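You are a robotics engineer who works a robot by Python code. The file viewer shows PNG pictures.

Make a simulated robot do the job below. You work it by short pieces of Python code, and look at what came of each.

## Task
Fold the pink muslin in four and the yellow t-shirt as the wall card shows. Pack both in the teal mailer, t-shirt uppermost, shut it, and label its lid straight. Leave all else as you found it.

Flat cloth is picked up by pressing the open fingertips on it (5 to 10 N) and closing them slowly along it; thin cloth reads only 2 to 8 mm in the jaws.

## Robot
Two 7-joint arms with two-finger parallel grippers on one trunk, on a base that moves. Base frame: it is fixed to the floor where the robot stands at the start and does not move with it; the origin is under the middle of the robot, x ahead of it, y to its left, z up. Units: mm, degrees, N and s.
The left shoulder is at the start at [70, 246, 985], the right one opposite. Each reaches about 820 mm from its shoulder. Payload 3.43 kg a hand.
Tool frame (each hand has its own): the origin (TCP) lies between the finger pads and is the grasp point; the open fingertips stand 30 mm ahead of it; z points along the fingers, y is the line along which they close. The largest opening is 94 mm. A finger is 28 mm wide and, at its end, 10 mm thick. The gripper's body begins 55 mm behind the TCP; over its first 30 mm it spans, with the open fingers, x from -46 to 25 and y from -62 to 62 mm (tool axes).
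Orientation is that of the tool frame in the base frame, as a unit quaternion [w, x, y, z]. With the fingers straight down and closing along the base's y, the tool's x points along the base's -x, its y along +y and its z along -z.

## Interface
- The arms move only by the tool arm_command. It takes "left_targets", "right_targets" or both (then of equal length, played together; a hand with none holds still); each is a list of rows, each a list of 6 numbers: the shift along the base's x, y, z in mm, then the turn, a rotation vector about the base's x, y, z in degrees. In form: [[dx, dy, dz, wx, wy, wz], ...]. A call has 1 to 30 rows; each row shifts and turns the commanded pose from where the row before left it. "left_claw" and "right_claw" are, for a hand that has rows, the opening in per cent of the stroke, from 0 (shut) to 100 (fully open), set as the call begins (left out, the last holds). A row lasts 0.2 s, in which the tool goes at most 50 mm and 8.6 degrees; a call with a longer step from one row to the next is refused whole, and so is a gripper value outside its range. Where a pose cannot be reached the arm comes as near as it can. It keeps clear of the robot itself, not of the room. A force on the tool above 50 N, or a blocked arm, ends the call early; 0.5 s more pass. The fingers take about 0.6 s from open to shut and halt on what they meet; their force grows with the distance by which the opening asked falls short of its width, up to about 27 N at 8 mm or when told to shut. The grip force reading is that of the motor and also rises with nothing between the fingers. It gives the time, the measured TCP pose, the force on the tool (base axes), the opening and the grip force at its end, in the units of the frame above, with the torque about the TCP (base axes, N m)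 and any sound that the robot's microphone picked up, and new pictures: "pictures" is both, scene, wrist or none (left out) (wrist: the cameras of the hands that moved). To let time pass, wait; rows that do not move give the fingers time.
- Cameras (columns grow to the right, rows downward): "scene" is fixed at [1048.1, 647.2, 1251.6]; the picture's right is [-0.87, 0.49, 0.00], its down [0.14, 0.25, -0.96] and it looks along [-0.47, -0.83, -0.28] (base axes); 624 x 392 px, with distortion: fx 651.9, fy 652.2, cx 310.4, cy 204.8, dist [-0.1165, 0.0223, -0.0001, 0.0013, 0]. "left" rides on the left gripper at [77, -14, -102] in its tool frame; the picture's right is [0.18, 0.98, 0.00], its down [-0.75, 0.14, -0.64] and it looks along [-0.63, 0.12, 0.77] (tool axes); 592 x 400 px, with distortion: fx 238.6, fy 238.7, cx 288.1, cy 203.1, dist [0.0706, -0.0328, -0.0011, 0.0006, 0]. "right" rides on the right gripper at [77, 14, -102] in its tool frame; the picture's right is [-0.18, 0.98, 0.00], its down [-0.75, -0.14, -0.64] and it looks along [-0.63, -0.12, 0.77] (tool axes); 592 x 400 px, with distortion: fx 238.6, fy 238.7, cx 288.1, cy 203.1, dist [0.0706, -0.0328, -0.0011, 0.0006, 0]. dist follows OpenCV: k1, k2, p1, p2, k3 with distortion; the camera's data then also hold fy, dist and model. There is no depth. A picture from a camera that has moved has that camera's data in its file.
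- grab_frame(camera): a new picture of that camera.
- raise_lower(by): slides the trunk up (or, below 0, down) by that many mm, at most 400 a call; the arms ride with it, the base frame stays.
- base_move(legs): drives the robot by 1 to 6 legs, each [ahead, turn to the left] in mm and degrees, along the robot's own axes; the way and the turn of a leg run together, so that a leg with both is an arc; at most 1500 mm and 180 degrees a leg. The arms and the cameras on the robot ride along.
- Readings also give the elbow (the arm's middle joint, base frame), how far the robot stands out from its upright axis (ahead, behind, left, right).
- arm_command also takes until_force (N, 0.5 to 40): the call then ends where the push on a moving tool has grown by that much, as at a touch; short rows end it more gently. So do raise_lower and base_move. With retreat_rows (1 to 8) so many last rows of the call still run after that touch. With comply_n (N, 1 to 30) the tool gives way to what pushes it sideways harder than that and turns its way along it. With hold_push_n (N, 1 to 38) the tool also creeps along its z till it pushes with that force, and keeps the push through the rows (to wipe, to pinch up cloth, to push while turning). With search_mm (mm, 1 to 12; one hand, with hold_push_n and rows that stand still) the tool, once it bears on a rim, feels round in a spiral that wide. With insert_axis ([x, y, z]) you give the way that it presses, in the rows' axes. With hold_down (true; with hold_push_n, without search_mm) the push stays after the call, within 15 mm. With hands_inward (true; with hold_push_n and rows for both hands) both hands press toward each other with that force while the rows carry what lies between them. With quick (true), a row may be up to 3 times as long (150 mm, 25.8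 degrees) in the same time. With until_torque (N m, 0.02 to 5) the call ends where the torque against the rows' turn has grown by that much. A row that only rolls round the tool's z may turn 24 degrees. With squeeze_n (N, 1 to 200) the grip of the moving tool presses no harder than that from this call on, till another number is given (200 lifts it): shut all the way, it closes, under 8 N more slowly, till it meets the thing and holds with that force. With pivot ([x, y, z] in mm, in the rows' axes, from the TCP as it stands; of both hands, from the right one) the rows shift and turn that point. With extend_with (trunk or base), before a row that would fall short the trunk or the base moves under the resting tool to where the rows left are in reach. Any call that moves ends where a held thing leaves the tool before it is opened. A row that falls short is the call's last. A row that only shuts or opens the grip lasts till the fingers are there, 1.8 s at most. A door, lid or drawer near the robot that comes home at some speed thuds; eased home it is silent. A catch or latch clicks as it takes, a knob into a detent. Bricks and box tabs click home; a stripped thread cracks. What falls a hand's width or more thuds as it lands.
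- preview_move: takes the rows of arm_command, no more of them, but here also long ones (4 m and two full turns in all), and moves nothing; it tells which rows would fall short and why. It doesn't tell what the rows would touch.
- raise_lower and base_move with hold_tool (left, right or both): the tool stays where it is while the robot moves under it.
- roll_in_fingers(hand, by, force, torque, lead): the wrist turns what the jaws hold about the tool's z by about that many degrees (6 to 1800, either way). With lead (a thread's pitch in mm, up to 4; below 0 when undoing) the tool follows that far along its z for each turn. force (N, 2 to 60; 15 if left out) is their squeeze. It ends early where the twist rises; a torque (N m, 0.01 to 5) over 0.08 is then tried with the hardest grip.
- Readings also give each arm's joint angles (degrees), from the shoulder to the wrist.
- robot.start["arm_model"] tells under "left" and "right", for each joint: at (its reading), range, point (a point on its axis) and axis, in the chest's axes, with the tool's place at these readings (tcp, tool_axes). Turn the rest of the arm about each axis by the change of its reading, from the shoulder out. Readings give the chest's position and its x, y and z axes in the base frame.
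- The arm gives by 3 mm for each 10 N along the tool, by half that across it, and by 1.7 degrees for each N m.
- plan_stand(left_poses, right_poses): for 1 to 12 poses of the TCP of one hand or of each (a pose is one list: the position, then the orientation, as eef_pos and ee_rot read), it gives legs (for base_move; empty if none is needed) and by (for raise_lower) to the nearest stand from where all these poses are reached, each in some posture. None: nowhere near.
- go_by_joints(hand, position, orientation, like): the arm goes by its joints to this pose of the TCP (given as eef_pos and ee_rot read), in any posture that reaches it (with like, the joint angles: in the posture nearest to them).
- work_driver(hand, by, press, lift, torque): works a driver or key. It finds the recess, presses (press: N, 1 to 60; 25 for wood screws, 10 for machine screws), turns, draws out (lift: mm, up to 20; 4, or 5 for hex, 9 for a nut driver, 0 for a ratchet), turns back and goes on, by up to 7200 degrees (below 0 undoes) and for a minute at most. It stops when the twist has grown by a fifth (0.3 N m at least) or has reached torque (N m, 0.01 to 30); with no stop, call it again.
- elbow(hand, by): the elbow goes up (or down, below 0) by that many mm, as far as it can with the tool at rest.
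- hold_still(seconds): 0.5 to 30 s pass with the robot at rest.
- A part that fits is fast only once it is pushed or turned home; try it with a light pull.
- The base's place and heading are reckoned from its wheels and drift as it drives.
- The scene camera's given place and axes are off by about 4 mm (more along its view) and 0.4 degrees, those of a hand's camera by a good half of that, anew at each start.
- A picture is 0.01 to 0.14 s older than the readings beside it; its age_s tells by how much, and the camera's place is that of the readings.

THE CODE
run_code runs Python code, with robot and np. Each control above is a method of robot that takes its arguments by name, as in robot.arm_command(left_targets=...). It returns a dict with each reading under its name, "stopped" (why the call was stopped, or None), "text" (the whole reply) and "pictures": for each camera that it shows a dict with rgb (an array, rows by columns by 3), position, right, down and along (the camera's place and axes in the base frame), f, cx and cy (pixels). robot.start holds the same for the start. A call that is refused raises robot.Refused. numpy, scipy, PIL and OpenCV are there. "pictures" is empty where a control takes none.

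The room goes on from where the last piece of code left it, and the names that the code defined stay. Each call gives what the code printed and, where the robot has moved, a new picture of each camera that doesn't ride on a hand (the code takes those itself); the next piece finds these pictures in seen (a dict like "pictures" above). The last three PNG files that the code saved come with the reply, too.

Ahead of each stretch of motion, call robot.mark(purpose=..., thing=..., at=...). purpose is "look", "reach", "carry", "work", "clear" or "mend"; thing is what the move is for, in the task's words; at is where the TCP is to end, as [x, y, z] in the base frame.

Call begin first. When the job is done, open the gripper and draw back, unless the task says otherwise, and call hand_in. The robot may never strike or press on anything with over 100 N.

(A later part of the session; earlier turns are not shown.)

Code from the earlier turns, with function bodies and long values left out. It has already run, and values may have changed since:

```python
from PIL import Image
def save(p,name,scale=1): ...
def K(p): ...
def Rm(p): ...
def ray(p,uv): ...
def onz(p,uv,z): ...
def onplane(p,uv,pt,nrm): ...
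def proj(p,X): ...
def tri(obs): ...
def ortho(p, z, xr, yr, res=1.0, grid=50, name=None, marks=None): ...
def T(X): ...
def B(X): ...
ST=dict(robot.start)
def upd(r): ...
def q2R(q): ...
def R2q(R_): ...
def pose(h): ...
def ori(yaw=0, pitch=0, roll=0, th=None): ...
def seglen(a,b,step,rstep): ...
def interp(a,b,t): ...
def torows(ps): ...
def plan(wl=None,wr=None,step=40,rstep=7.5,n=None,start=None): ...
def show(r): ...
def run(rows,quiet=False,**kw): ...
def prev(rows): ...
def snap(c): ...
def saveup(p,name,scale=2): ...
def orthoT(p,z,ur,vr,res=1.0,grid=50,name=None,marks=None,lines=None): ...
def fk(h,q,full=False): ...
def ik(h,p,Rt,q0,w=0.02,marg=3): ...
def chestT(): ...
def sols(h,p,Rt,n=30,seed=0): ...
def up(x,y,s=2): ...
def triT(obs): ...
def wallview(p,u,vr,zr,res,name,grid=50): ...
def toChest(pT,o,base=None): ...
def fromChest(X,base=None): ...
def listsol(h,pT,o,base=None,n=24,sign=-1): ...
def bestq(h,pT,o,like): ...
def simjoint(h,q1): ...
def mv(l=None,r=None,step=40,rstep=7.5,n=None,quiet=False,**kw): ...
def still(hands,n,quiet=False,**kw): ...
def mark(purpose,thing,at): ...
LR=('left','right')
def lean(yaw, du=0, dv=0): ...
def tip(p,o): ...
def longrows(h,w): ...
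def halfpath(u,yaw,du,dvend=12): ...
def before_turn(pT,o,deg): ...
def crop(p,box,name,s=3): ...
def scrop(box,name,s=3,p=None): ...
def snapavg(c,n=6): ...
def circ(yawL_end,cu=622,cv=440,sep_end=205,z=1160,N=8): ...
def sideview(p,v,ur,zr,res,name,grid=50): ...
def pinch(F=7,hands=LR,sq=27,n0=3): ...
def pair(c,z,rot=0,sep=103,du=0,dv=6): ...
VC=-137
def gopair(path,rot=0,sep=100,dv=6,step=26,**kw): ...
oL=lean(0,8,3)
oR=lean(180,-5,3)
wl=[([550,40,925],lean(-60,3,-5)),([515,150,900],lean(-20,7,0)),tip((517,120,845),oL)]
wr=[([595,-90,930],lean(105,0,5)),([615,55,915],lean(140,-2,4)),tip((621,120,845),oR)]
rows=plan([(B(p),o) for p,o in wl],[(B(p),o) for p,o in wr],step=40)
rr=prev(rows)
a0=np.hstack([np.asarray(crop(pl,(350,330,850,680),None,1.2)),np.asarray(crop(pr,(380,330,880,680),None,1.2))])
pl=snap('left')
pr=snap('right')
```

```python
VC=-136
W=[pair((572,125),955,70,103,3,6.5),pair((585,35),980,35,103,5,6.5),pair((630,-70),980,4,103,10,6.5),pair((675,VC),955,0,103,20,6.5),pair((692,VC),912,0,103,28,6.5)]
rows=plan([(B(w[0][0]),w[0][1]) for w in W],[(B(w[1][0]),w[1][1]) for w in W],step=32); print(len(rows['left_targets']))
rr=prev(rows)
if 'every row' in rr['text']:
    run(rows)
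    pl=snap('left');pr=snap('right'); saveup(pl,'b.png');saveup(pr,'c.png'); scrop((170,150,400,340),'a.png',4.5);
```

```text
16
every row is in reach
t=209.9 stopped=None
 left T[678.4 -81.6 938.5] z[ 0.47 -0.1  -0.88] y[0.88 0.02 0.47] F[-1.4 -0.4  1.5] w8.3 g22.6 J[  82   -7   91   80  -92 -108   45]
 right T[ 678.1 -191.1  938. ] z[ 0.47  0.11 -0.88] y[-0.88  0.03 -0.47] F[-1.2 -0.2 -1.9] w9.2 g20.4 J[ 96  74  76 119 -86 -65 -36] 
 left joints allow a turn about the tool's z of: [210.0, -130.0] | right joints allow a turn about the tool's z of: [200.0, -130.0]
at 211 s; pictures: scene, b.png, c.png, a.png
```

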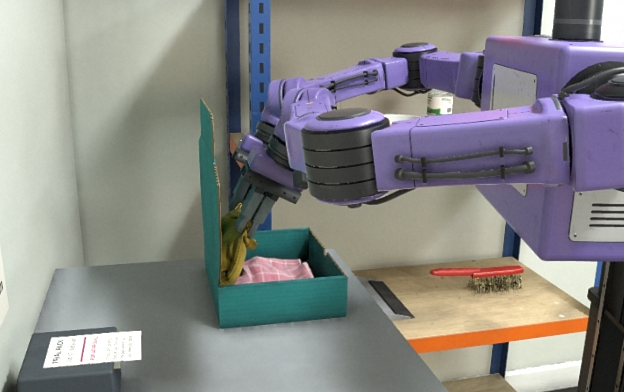

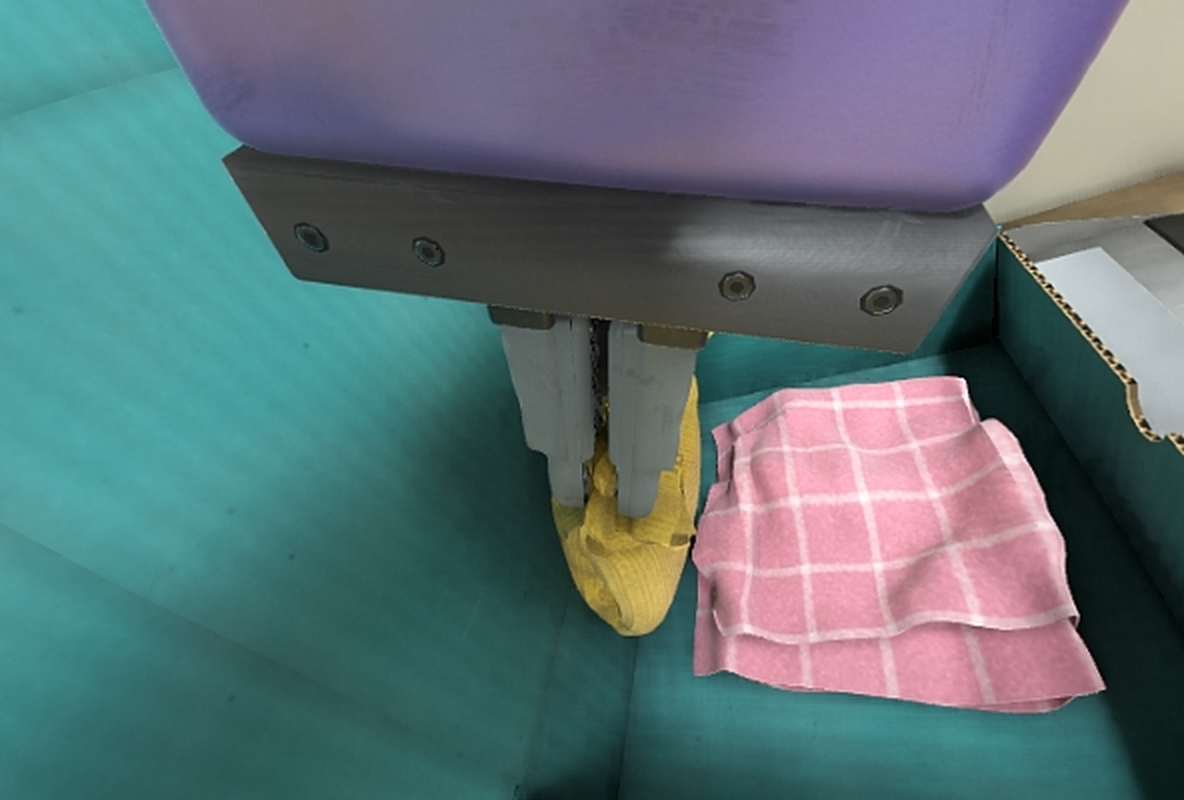

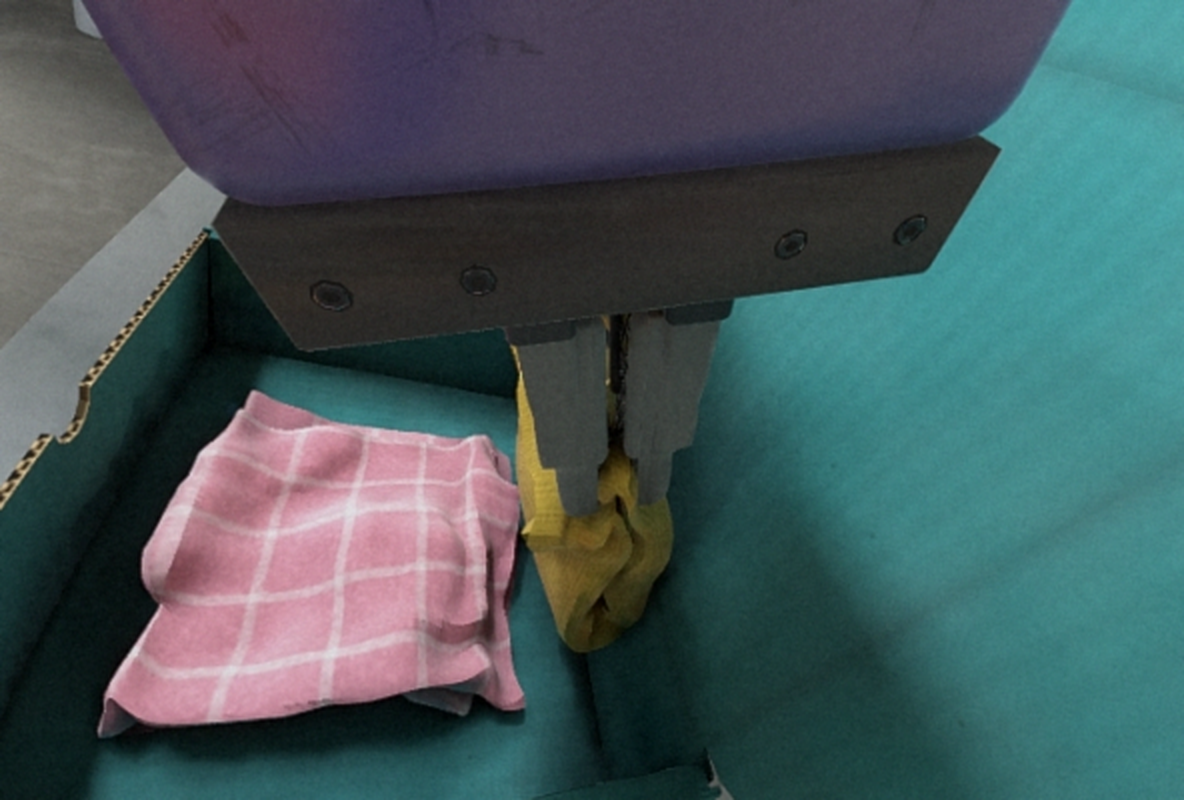

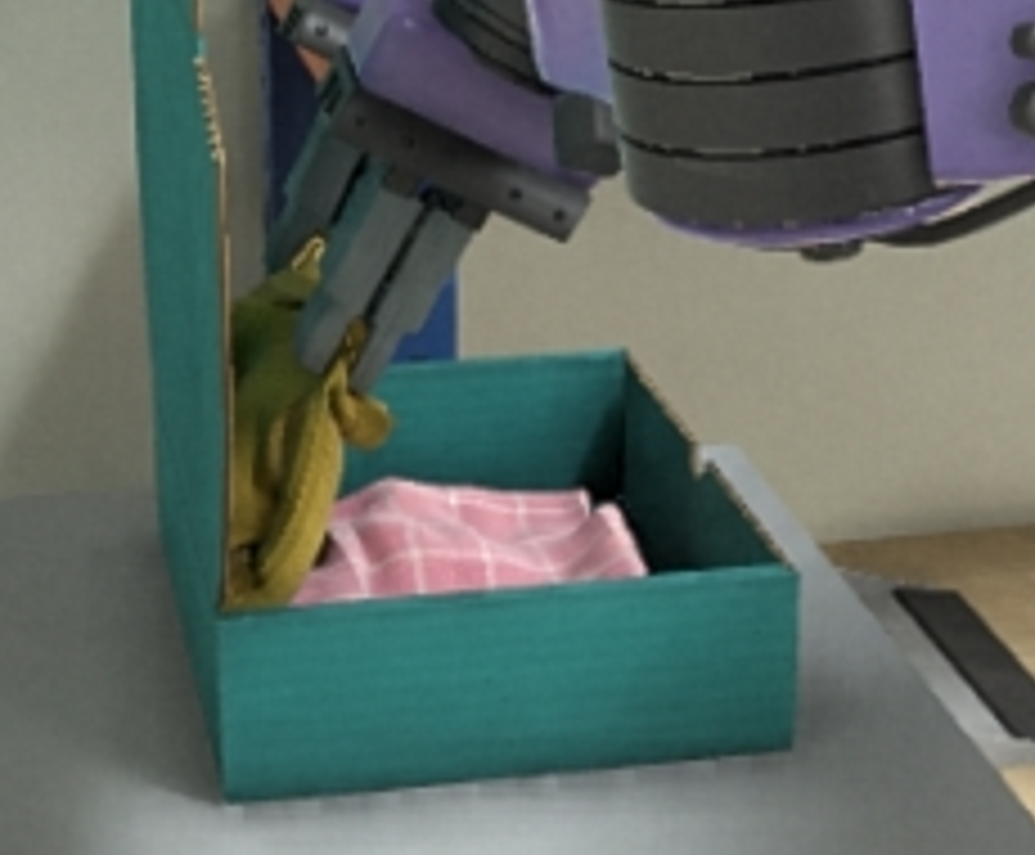

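```python
r=gopair([((672,VC),892,24),((645,VC),864,16),((624,VC),836,8),((615,VC),814,3)],sep=103,dv=6.5,step=17)
pl=snap('left');pr=snap('right'); saveup(pl,'b.png');saveup(pr,'c.png'); scrop((170,150,400,340),'a.png',4.5);
```

```text
t=216.2 stopped=None
 left T[613.3 -81.  843.4] z[ 0.06 -0.11 -0.99] y[1.   0.01 0.06] F[-0.8 -0.9  0.7] w8.2 g21.8 J[ 69  -7  92  75 -85 -99  36]
 right T[ 613.7 -190.6  843.9] z[ 0.05  0.11 -0.99] y[-1.    0.   -0.05] F[ 0.3  1.4 -0.1] w8.8 g20.0 J[ 90  68  71 113 -72 -78 -36] 
 left joints allow a turn about the tool's z of: [200.0, -140.0] | right joints allow a turn about the tool's z of: [210.0, -130.0]
at 217 s; pictures: scene, b.png, c.png, a.png
```

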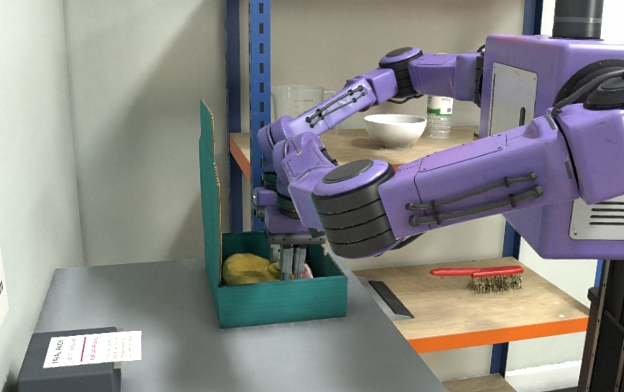

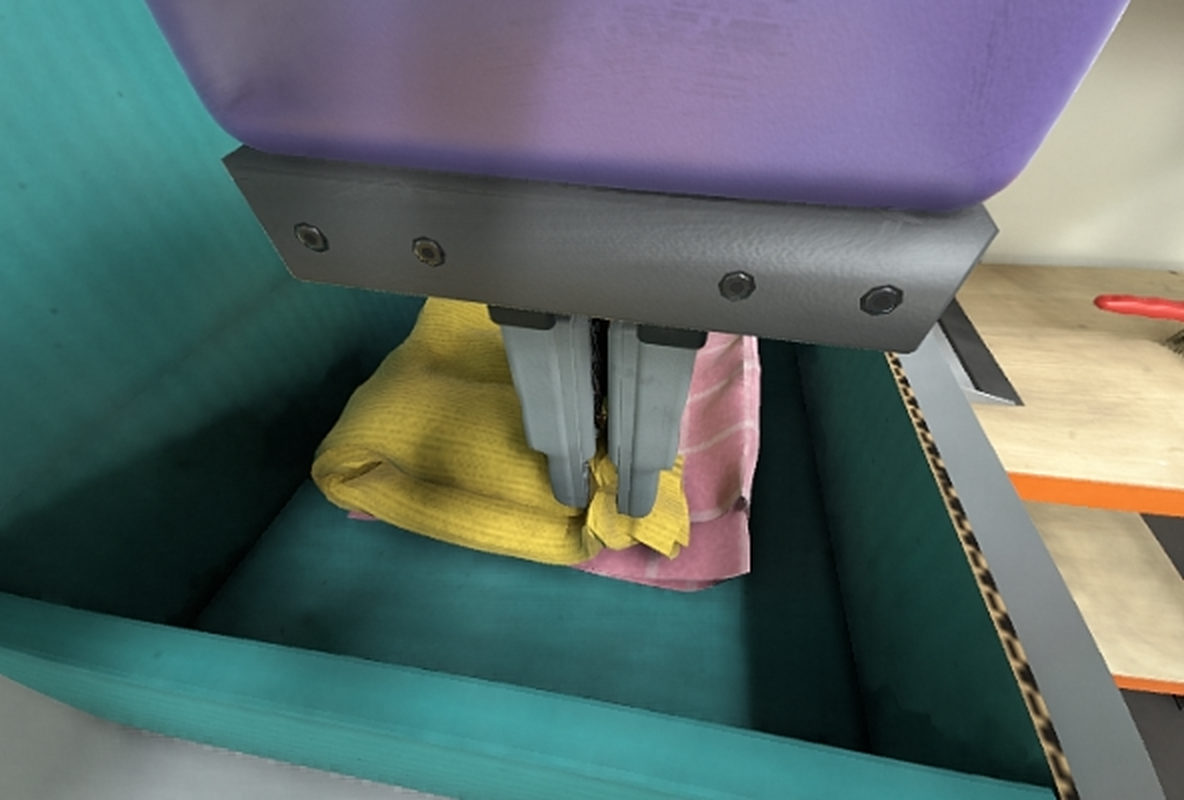

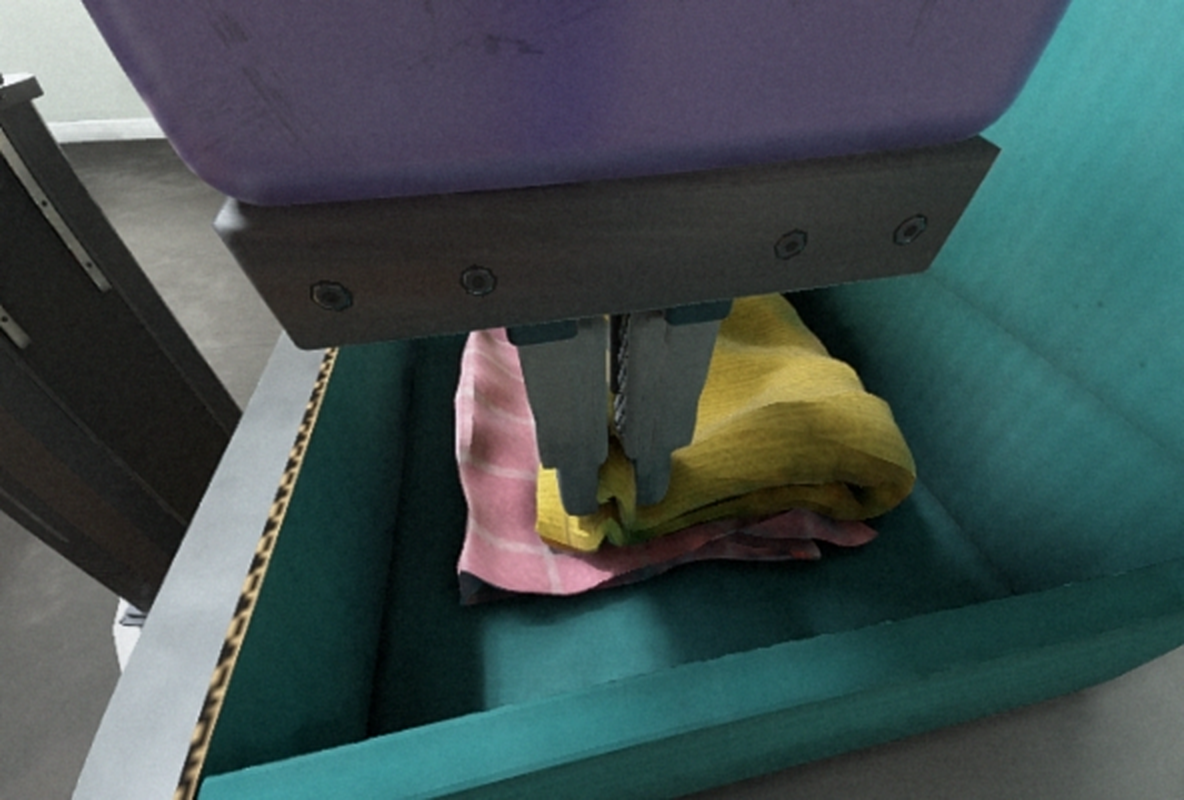

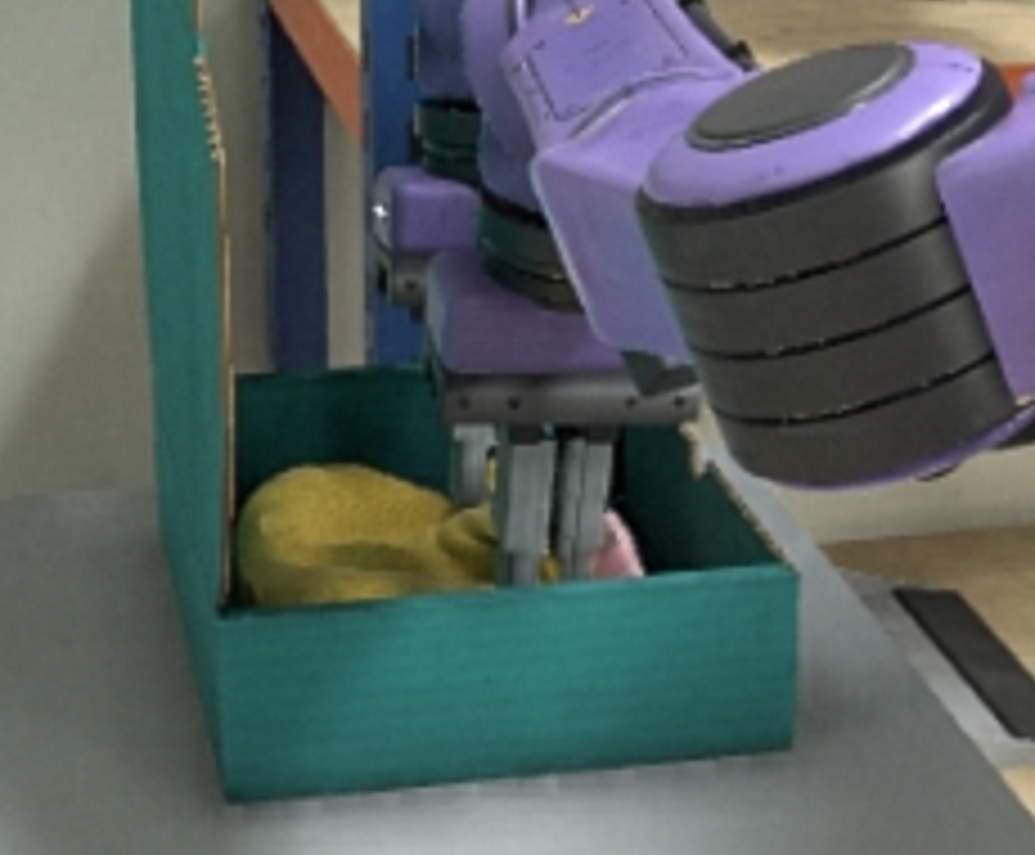

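```python
mark("clear","yellow t-shirt",[590,VC+55,930])
gopair([((614,VC),805,0)],sep=103,dv=6.5,step=6,quiet=True)
gopair([((598,VC),805,0)],sep=103,dv=6.5,step=6,left_claw=44,right_claw=44)
pl=snap('left');pr=snap('right'); saveup(pl,'b.png');saveup(pr,'c.png')
```

```text
t=219.5 stopped=None
 left T[597.7 -80.4 833.9] z[-0.   -0.11 -0.99] y[ 1. -0. -0.] F[-0.6  0.3  0.4] w41.1 g0.3 J[ 67  -7  92  75 -83 -99  35]
 right T[ 598.5 -191.2  834.3] z[-0.    0.11 -0.99] y[-1.  0.  0.] F[ 0.3  0.8 -0.2] w41.0 g0.2 J[ 90  68  69 113 -71 -79 -36] 
 left joints allow a turn about the tool's z of: [200.0, -140.0] | right joints allow a turn about the tool's z of: [210.0, -130.0]
at 220 s; pictures: scene, b.png, c.png
```

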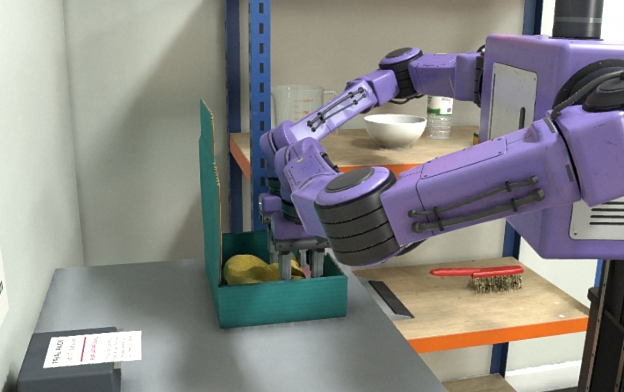

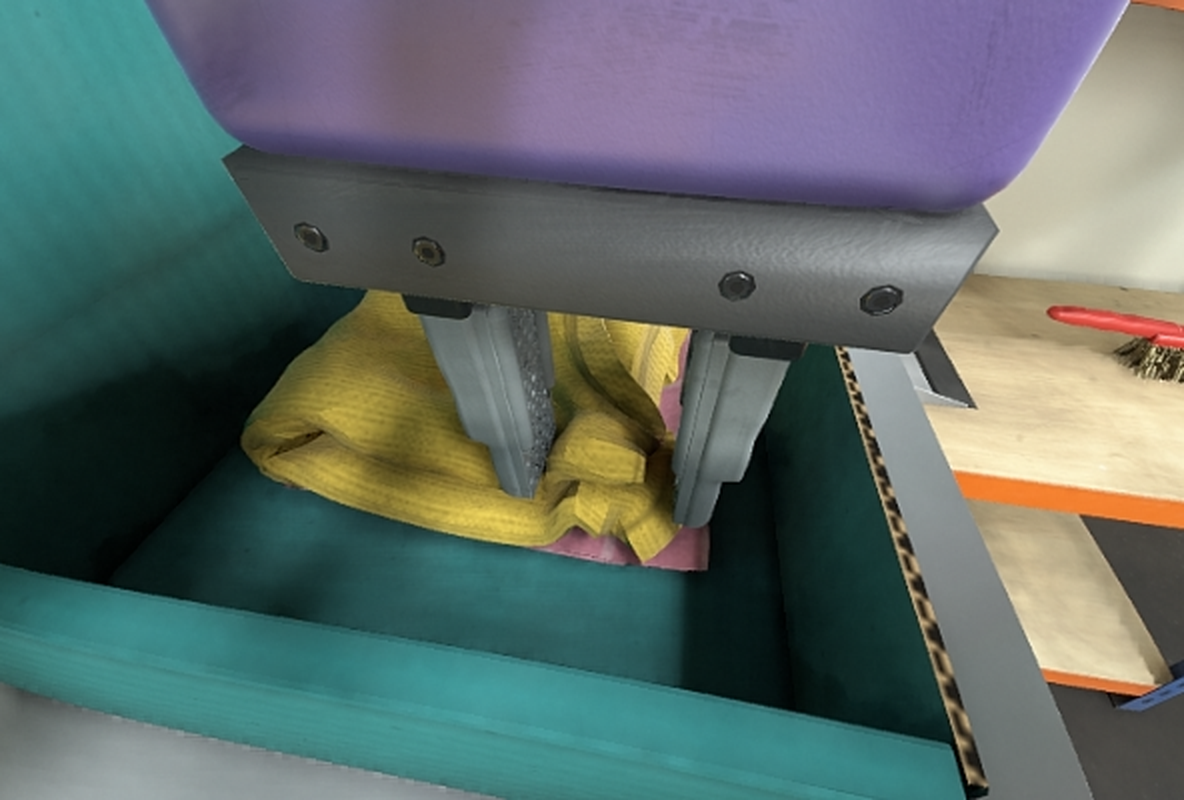

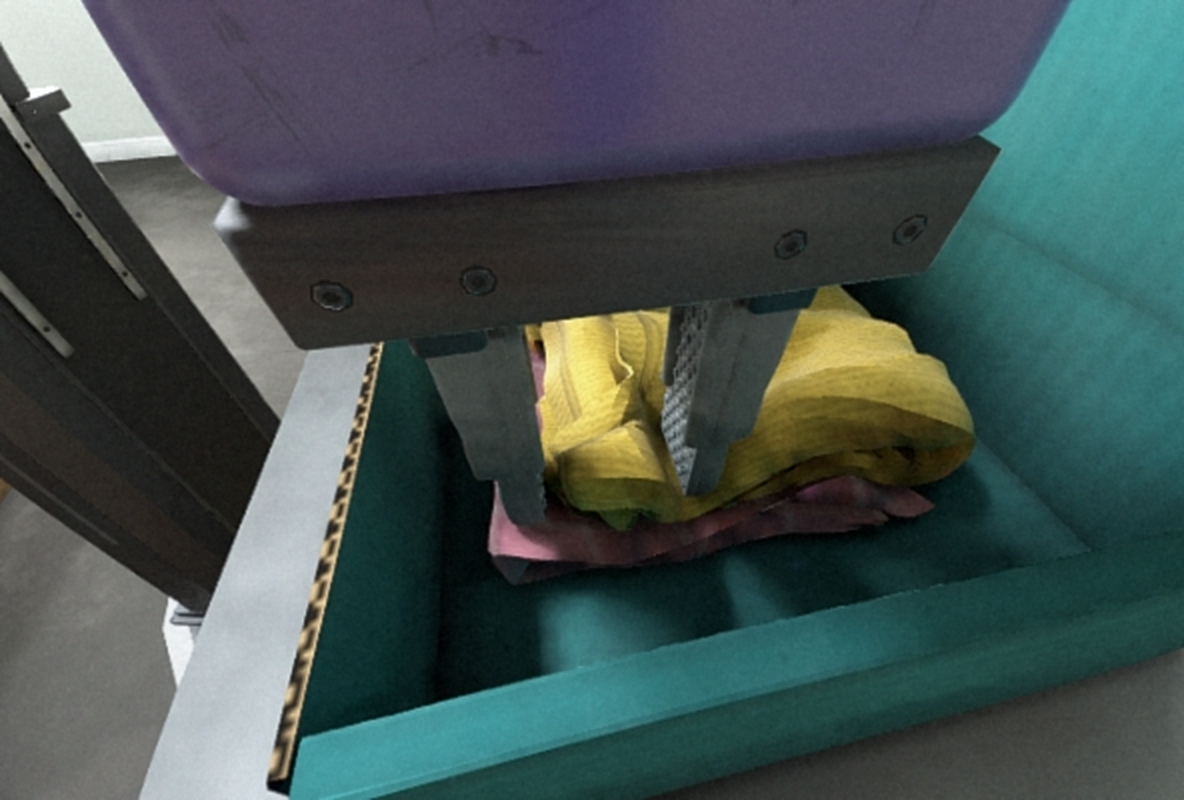

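```python
gopair([((598,VC),835,0),((610,VC),865,0)],sep=103,dv=6.5,step=15)
pl=snapavg('left',3);pr=snapavg('right',3); saveup(pl,'b.png');saveup(pr,'c.png')
a=orthoT(pl,810,(520,760),(-280,10),0.45,25);b=orthoT(pr,810,(520,760),(-280,10),0.45,25)
Image.fromarray(np.hstack([a,b])).save('o1.png')
```

```text
t=224.5 stopped=None
 left T[609.9 -81.5 894.7] z[ 0.   -0.12 -0.99] y[1.   0.01 0.  ] F[-0.9  0.3  0.7] w41.0 g0.1 J[  73   -7   96   77  -76 -105   39]
 right T[ 609.1 -191.4  895.1] z[ 0.    0.12 -0.99] y[-1.  0. -0.] F[-0.4  0.6 -0.6] w41.0 g0.1 J[ 95  69  73 114 -62 -89 -33] 
 left joints allow a turn about the tool's z of: [210.0, -160.0] | right joints allow a turn about the tool's z of: [210.0, -140.0]
at 224 s; pictures: scene, b.png, c.png, o1.png
```

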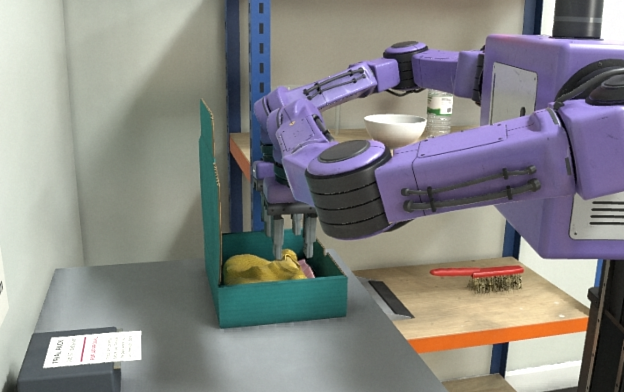

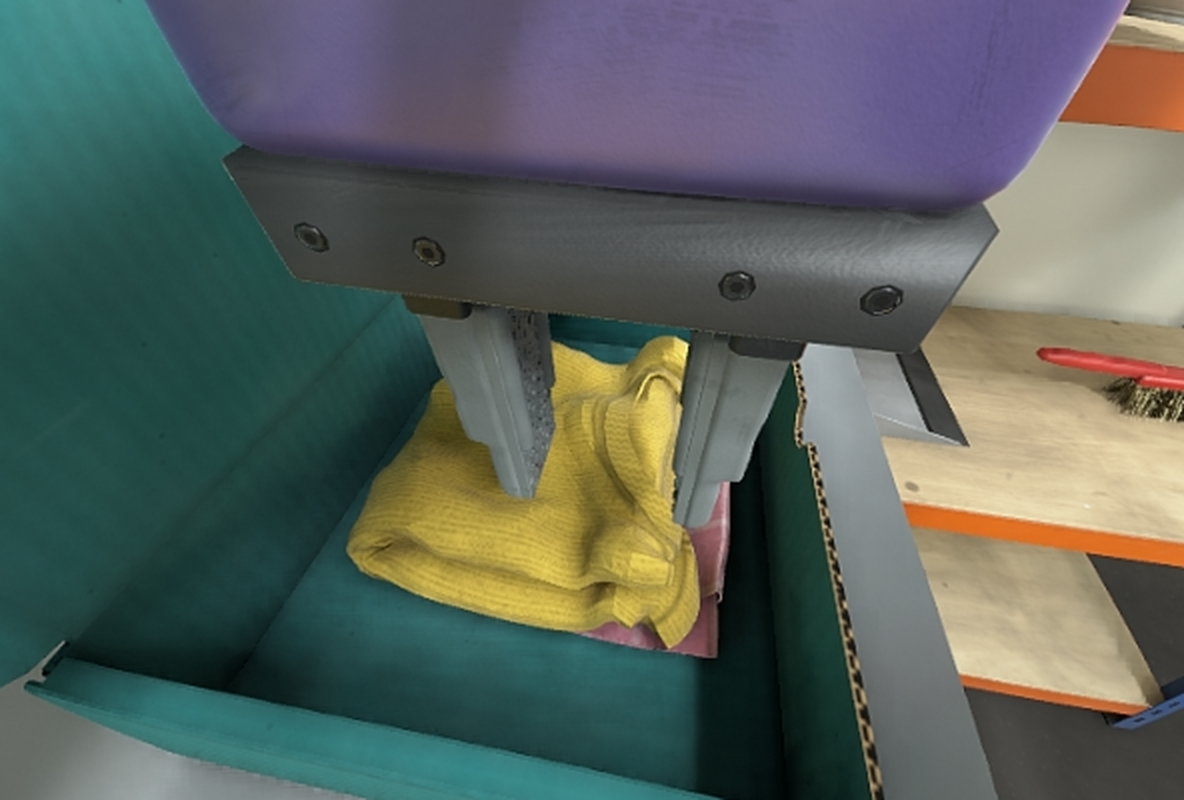

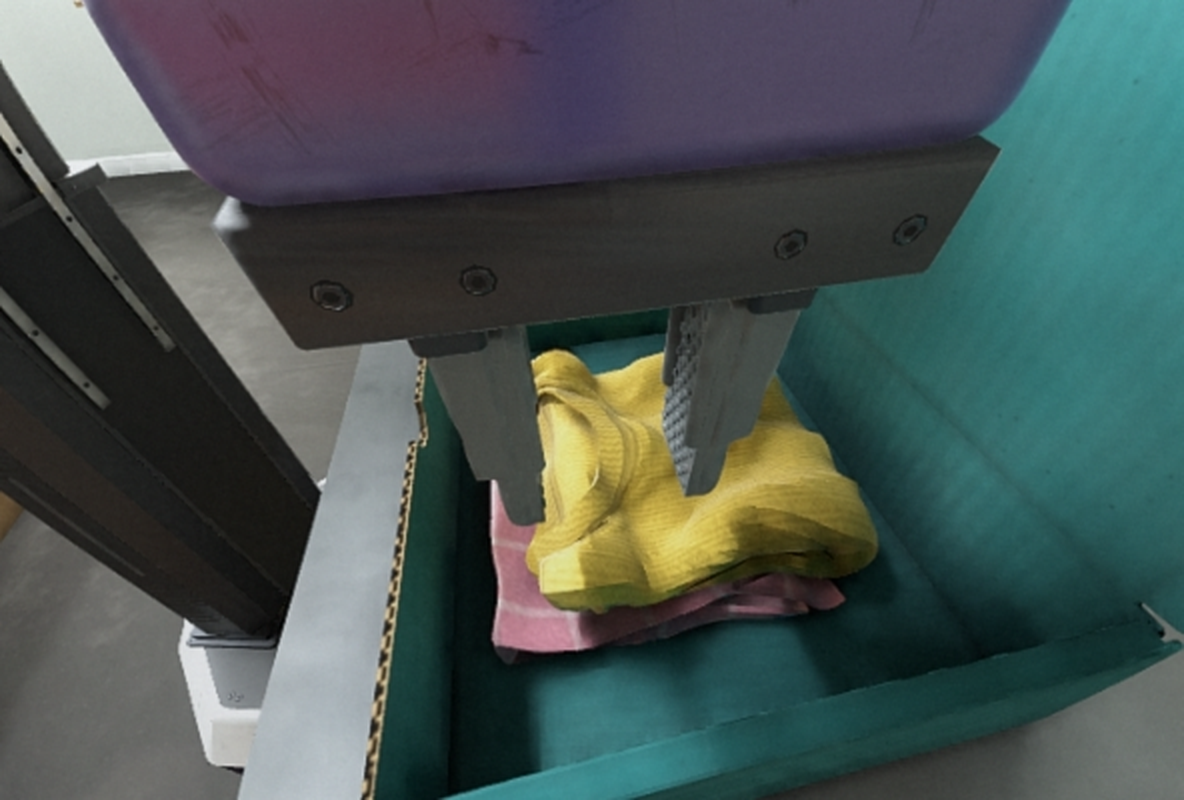

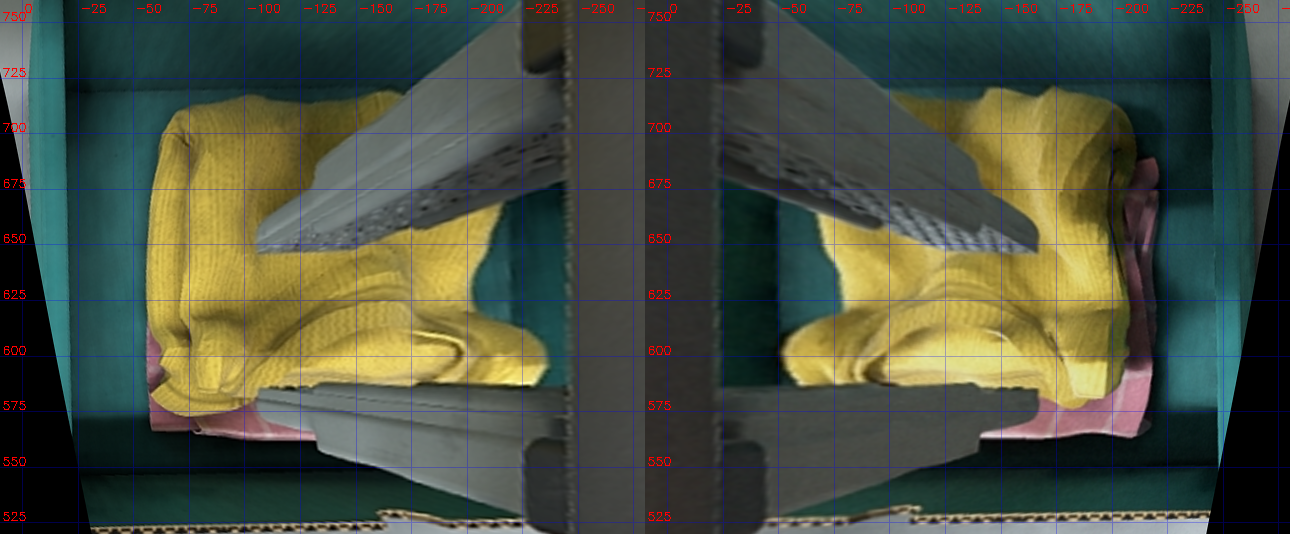

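```python
import inspect
pl=snapavg('left',4); pr=snapavg('right',4)
saveup(pl,'l.png'); saveup(pr,'r.png')
scrop((170,100,420,340),'s.png',4)
print(pose('left'),pose('right'))
```

```text
(array([ 563.7, -246.8,  894.7]), Rotation.from_matrix(array([[ 0.26906896,  0.96269649, -0.0285897 ],
                            [ 0.95589332, -0.2705619 , -0.11429885],
                            [-0.11777038,  0.00342557, -0.99303495]]))) (array([ 532.5, -352.2,  895.1]), Rotation.from_matrix(array([[-0.27563321, -0.96064011,  0.03459648],
                            [-0.95392234,  0.2777905 ,  0.11342223],
                            [-0.11856852, -0.00173942, -0.99294435]])))
at 224 s; pictures: l.png, r.png, s.png
```

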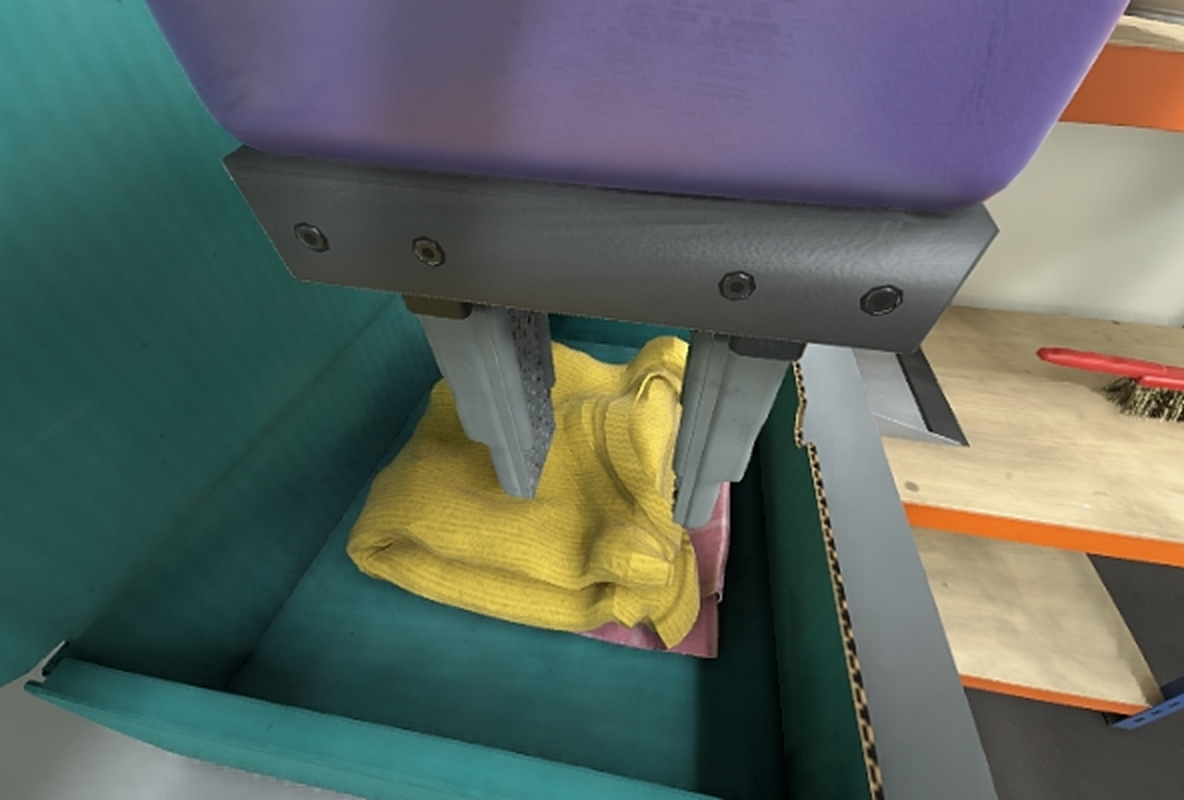

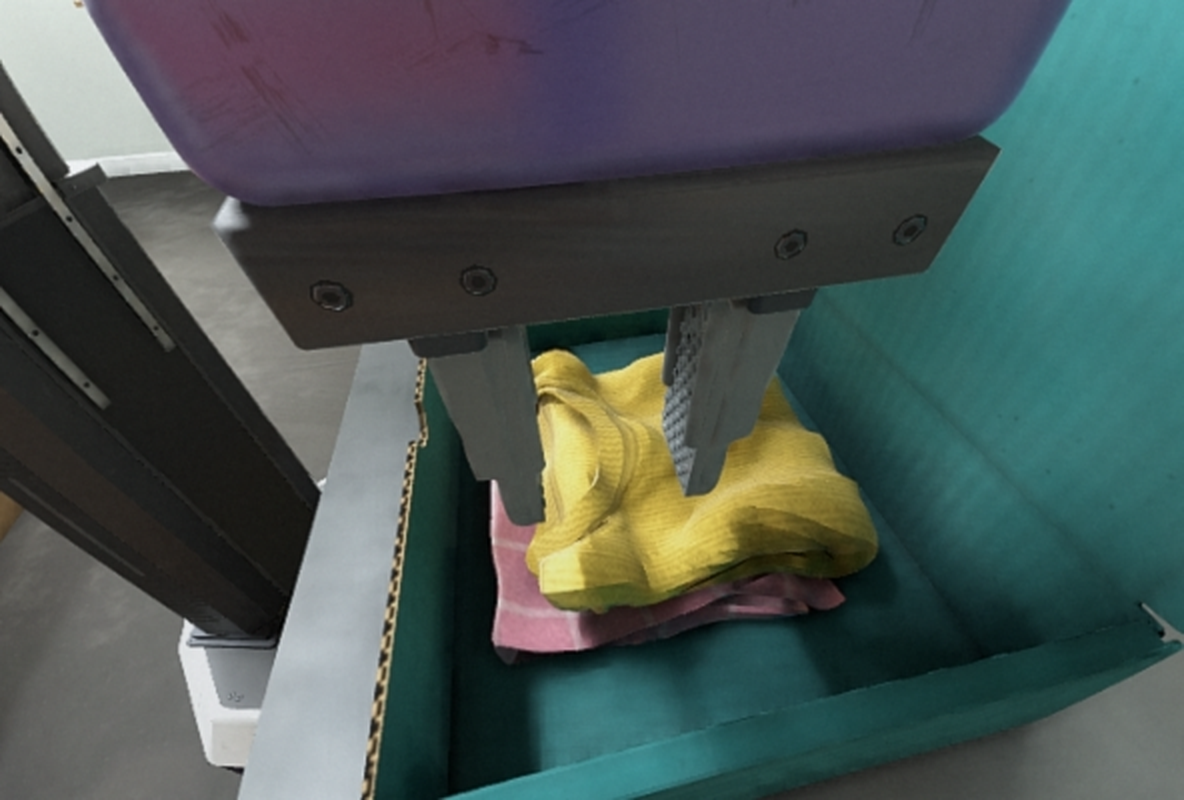

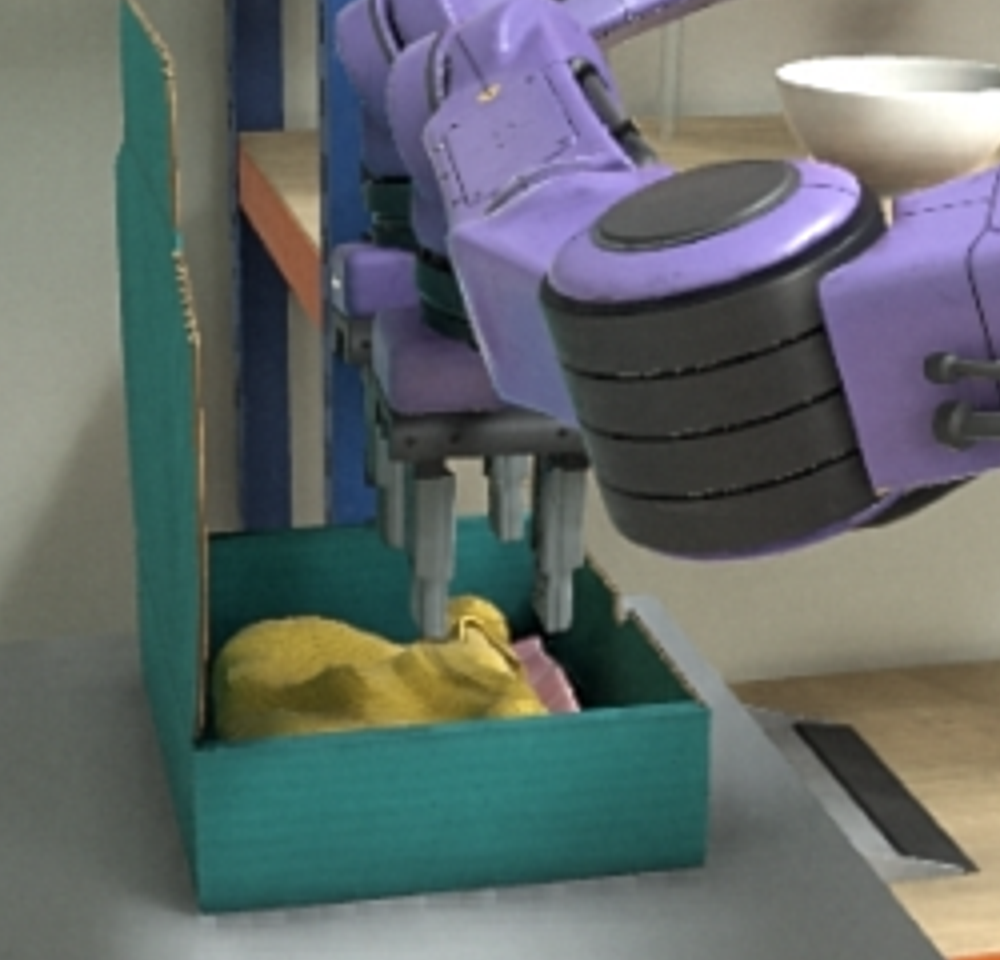

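```python
def upcrop(p,box,name,s=3):
    im=Image.fromarray(np.asarray(p['rgb']).astype(np.uint8)).rotate(180)
    b=[x/2 for x in box]
    im.resize((int((box[2]-box[0])*s),int((box[3]-box[1])*s)),Image.BICUBIC,box=b).save(name)
pl=snapavg('left',8); pr=snapavg('right',8)
upcrop(pl,(330,300,770,680),'l.png',2.7); upcrop(pr,(460,310,900,690),'r.png',2.7)
```

```text
at 224 s; pictures: l.png, r.png
```

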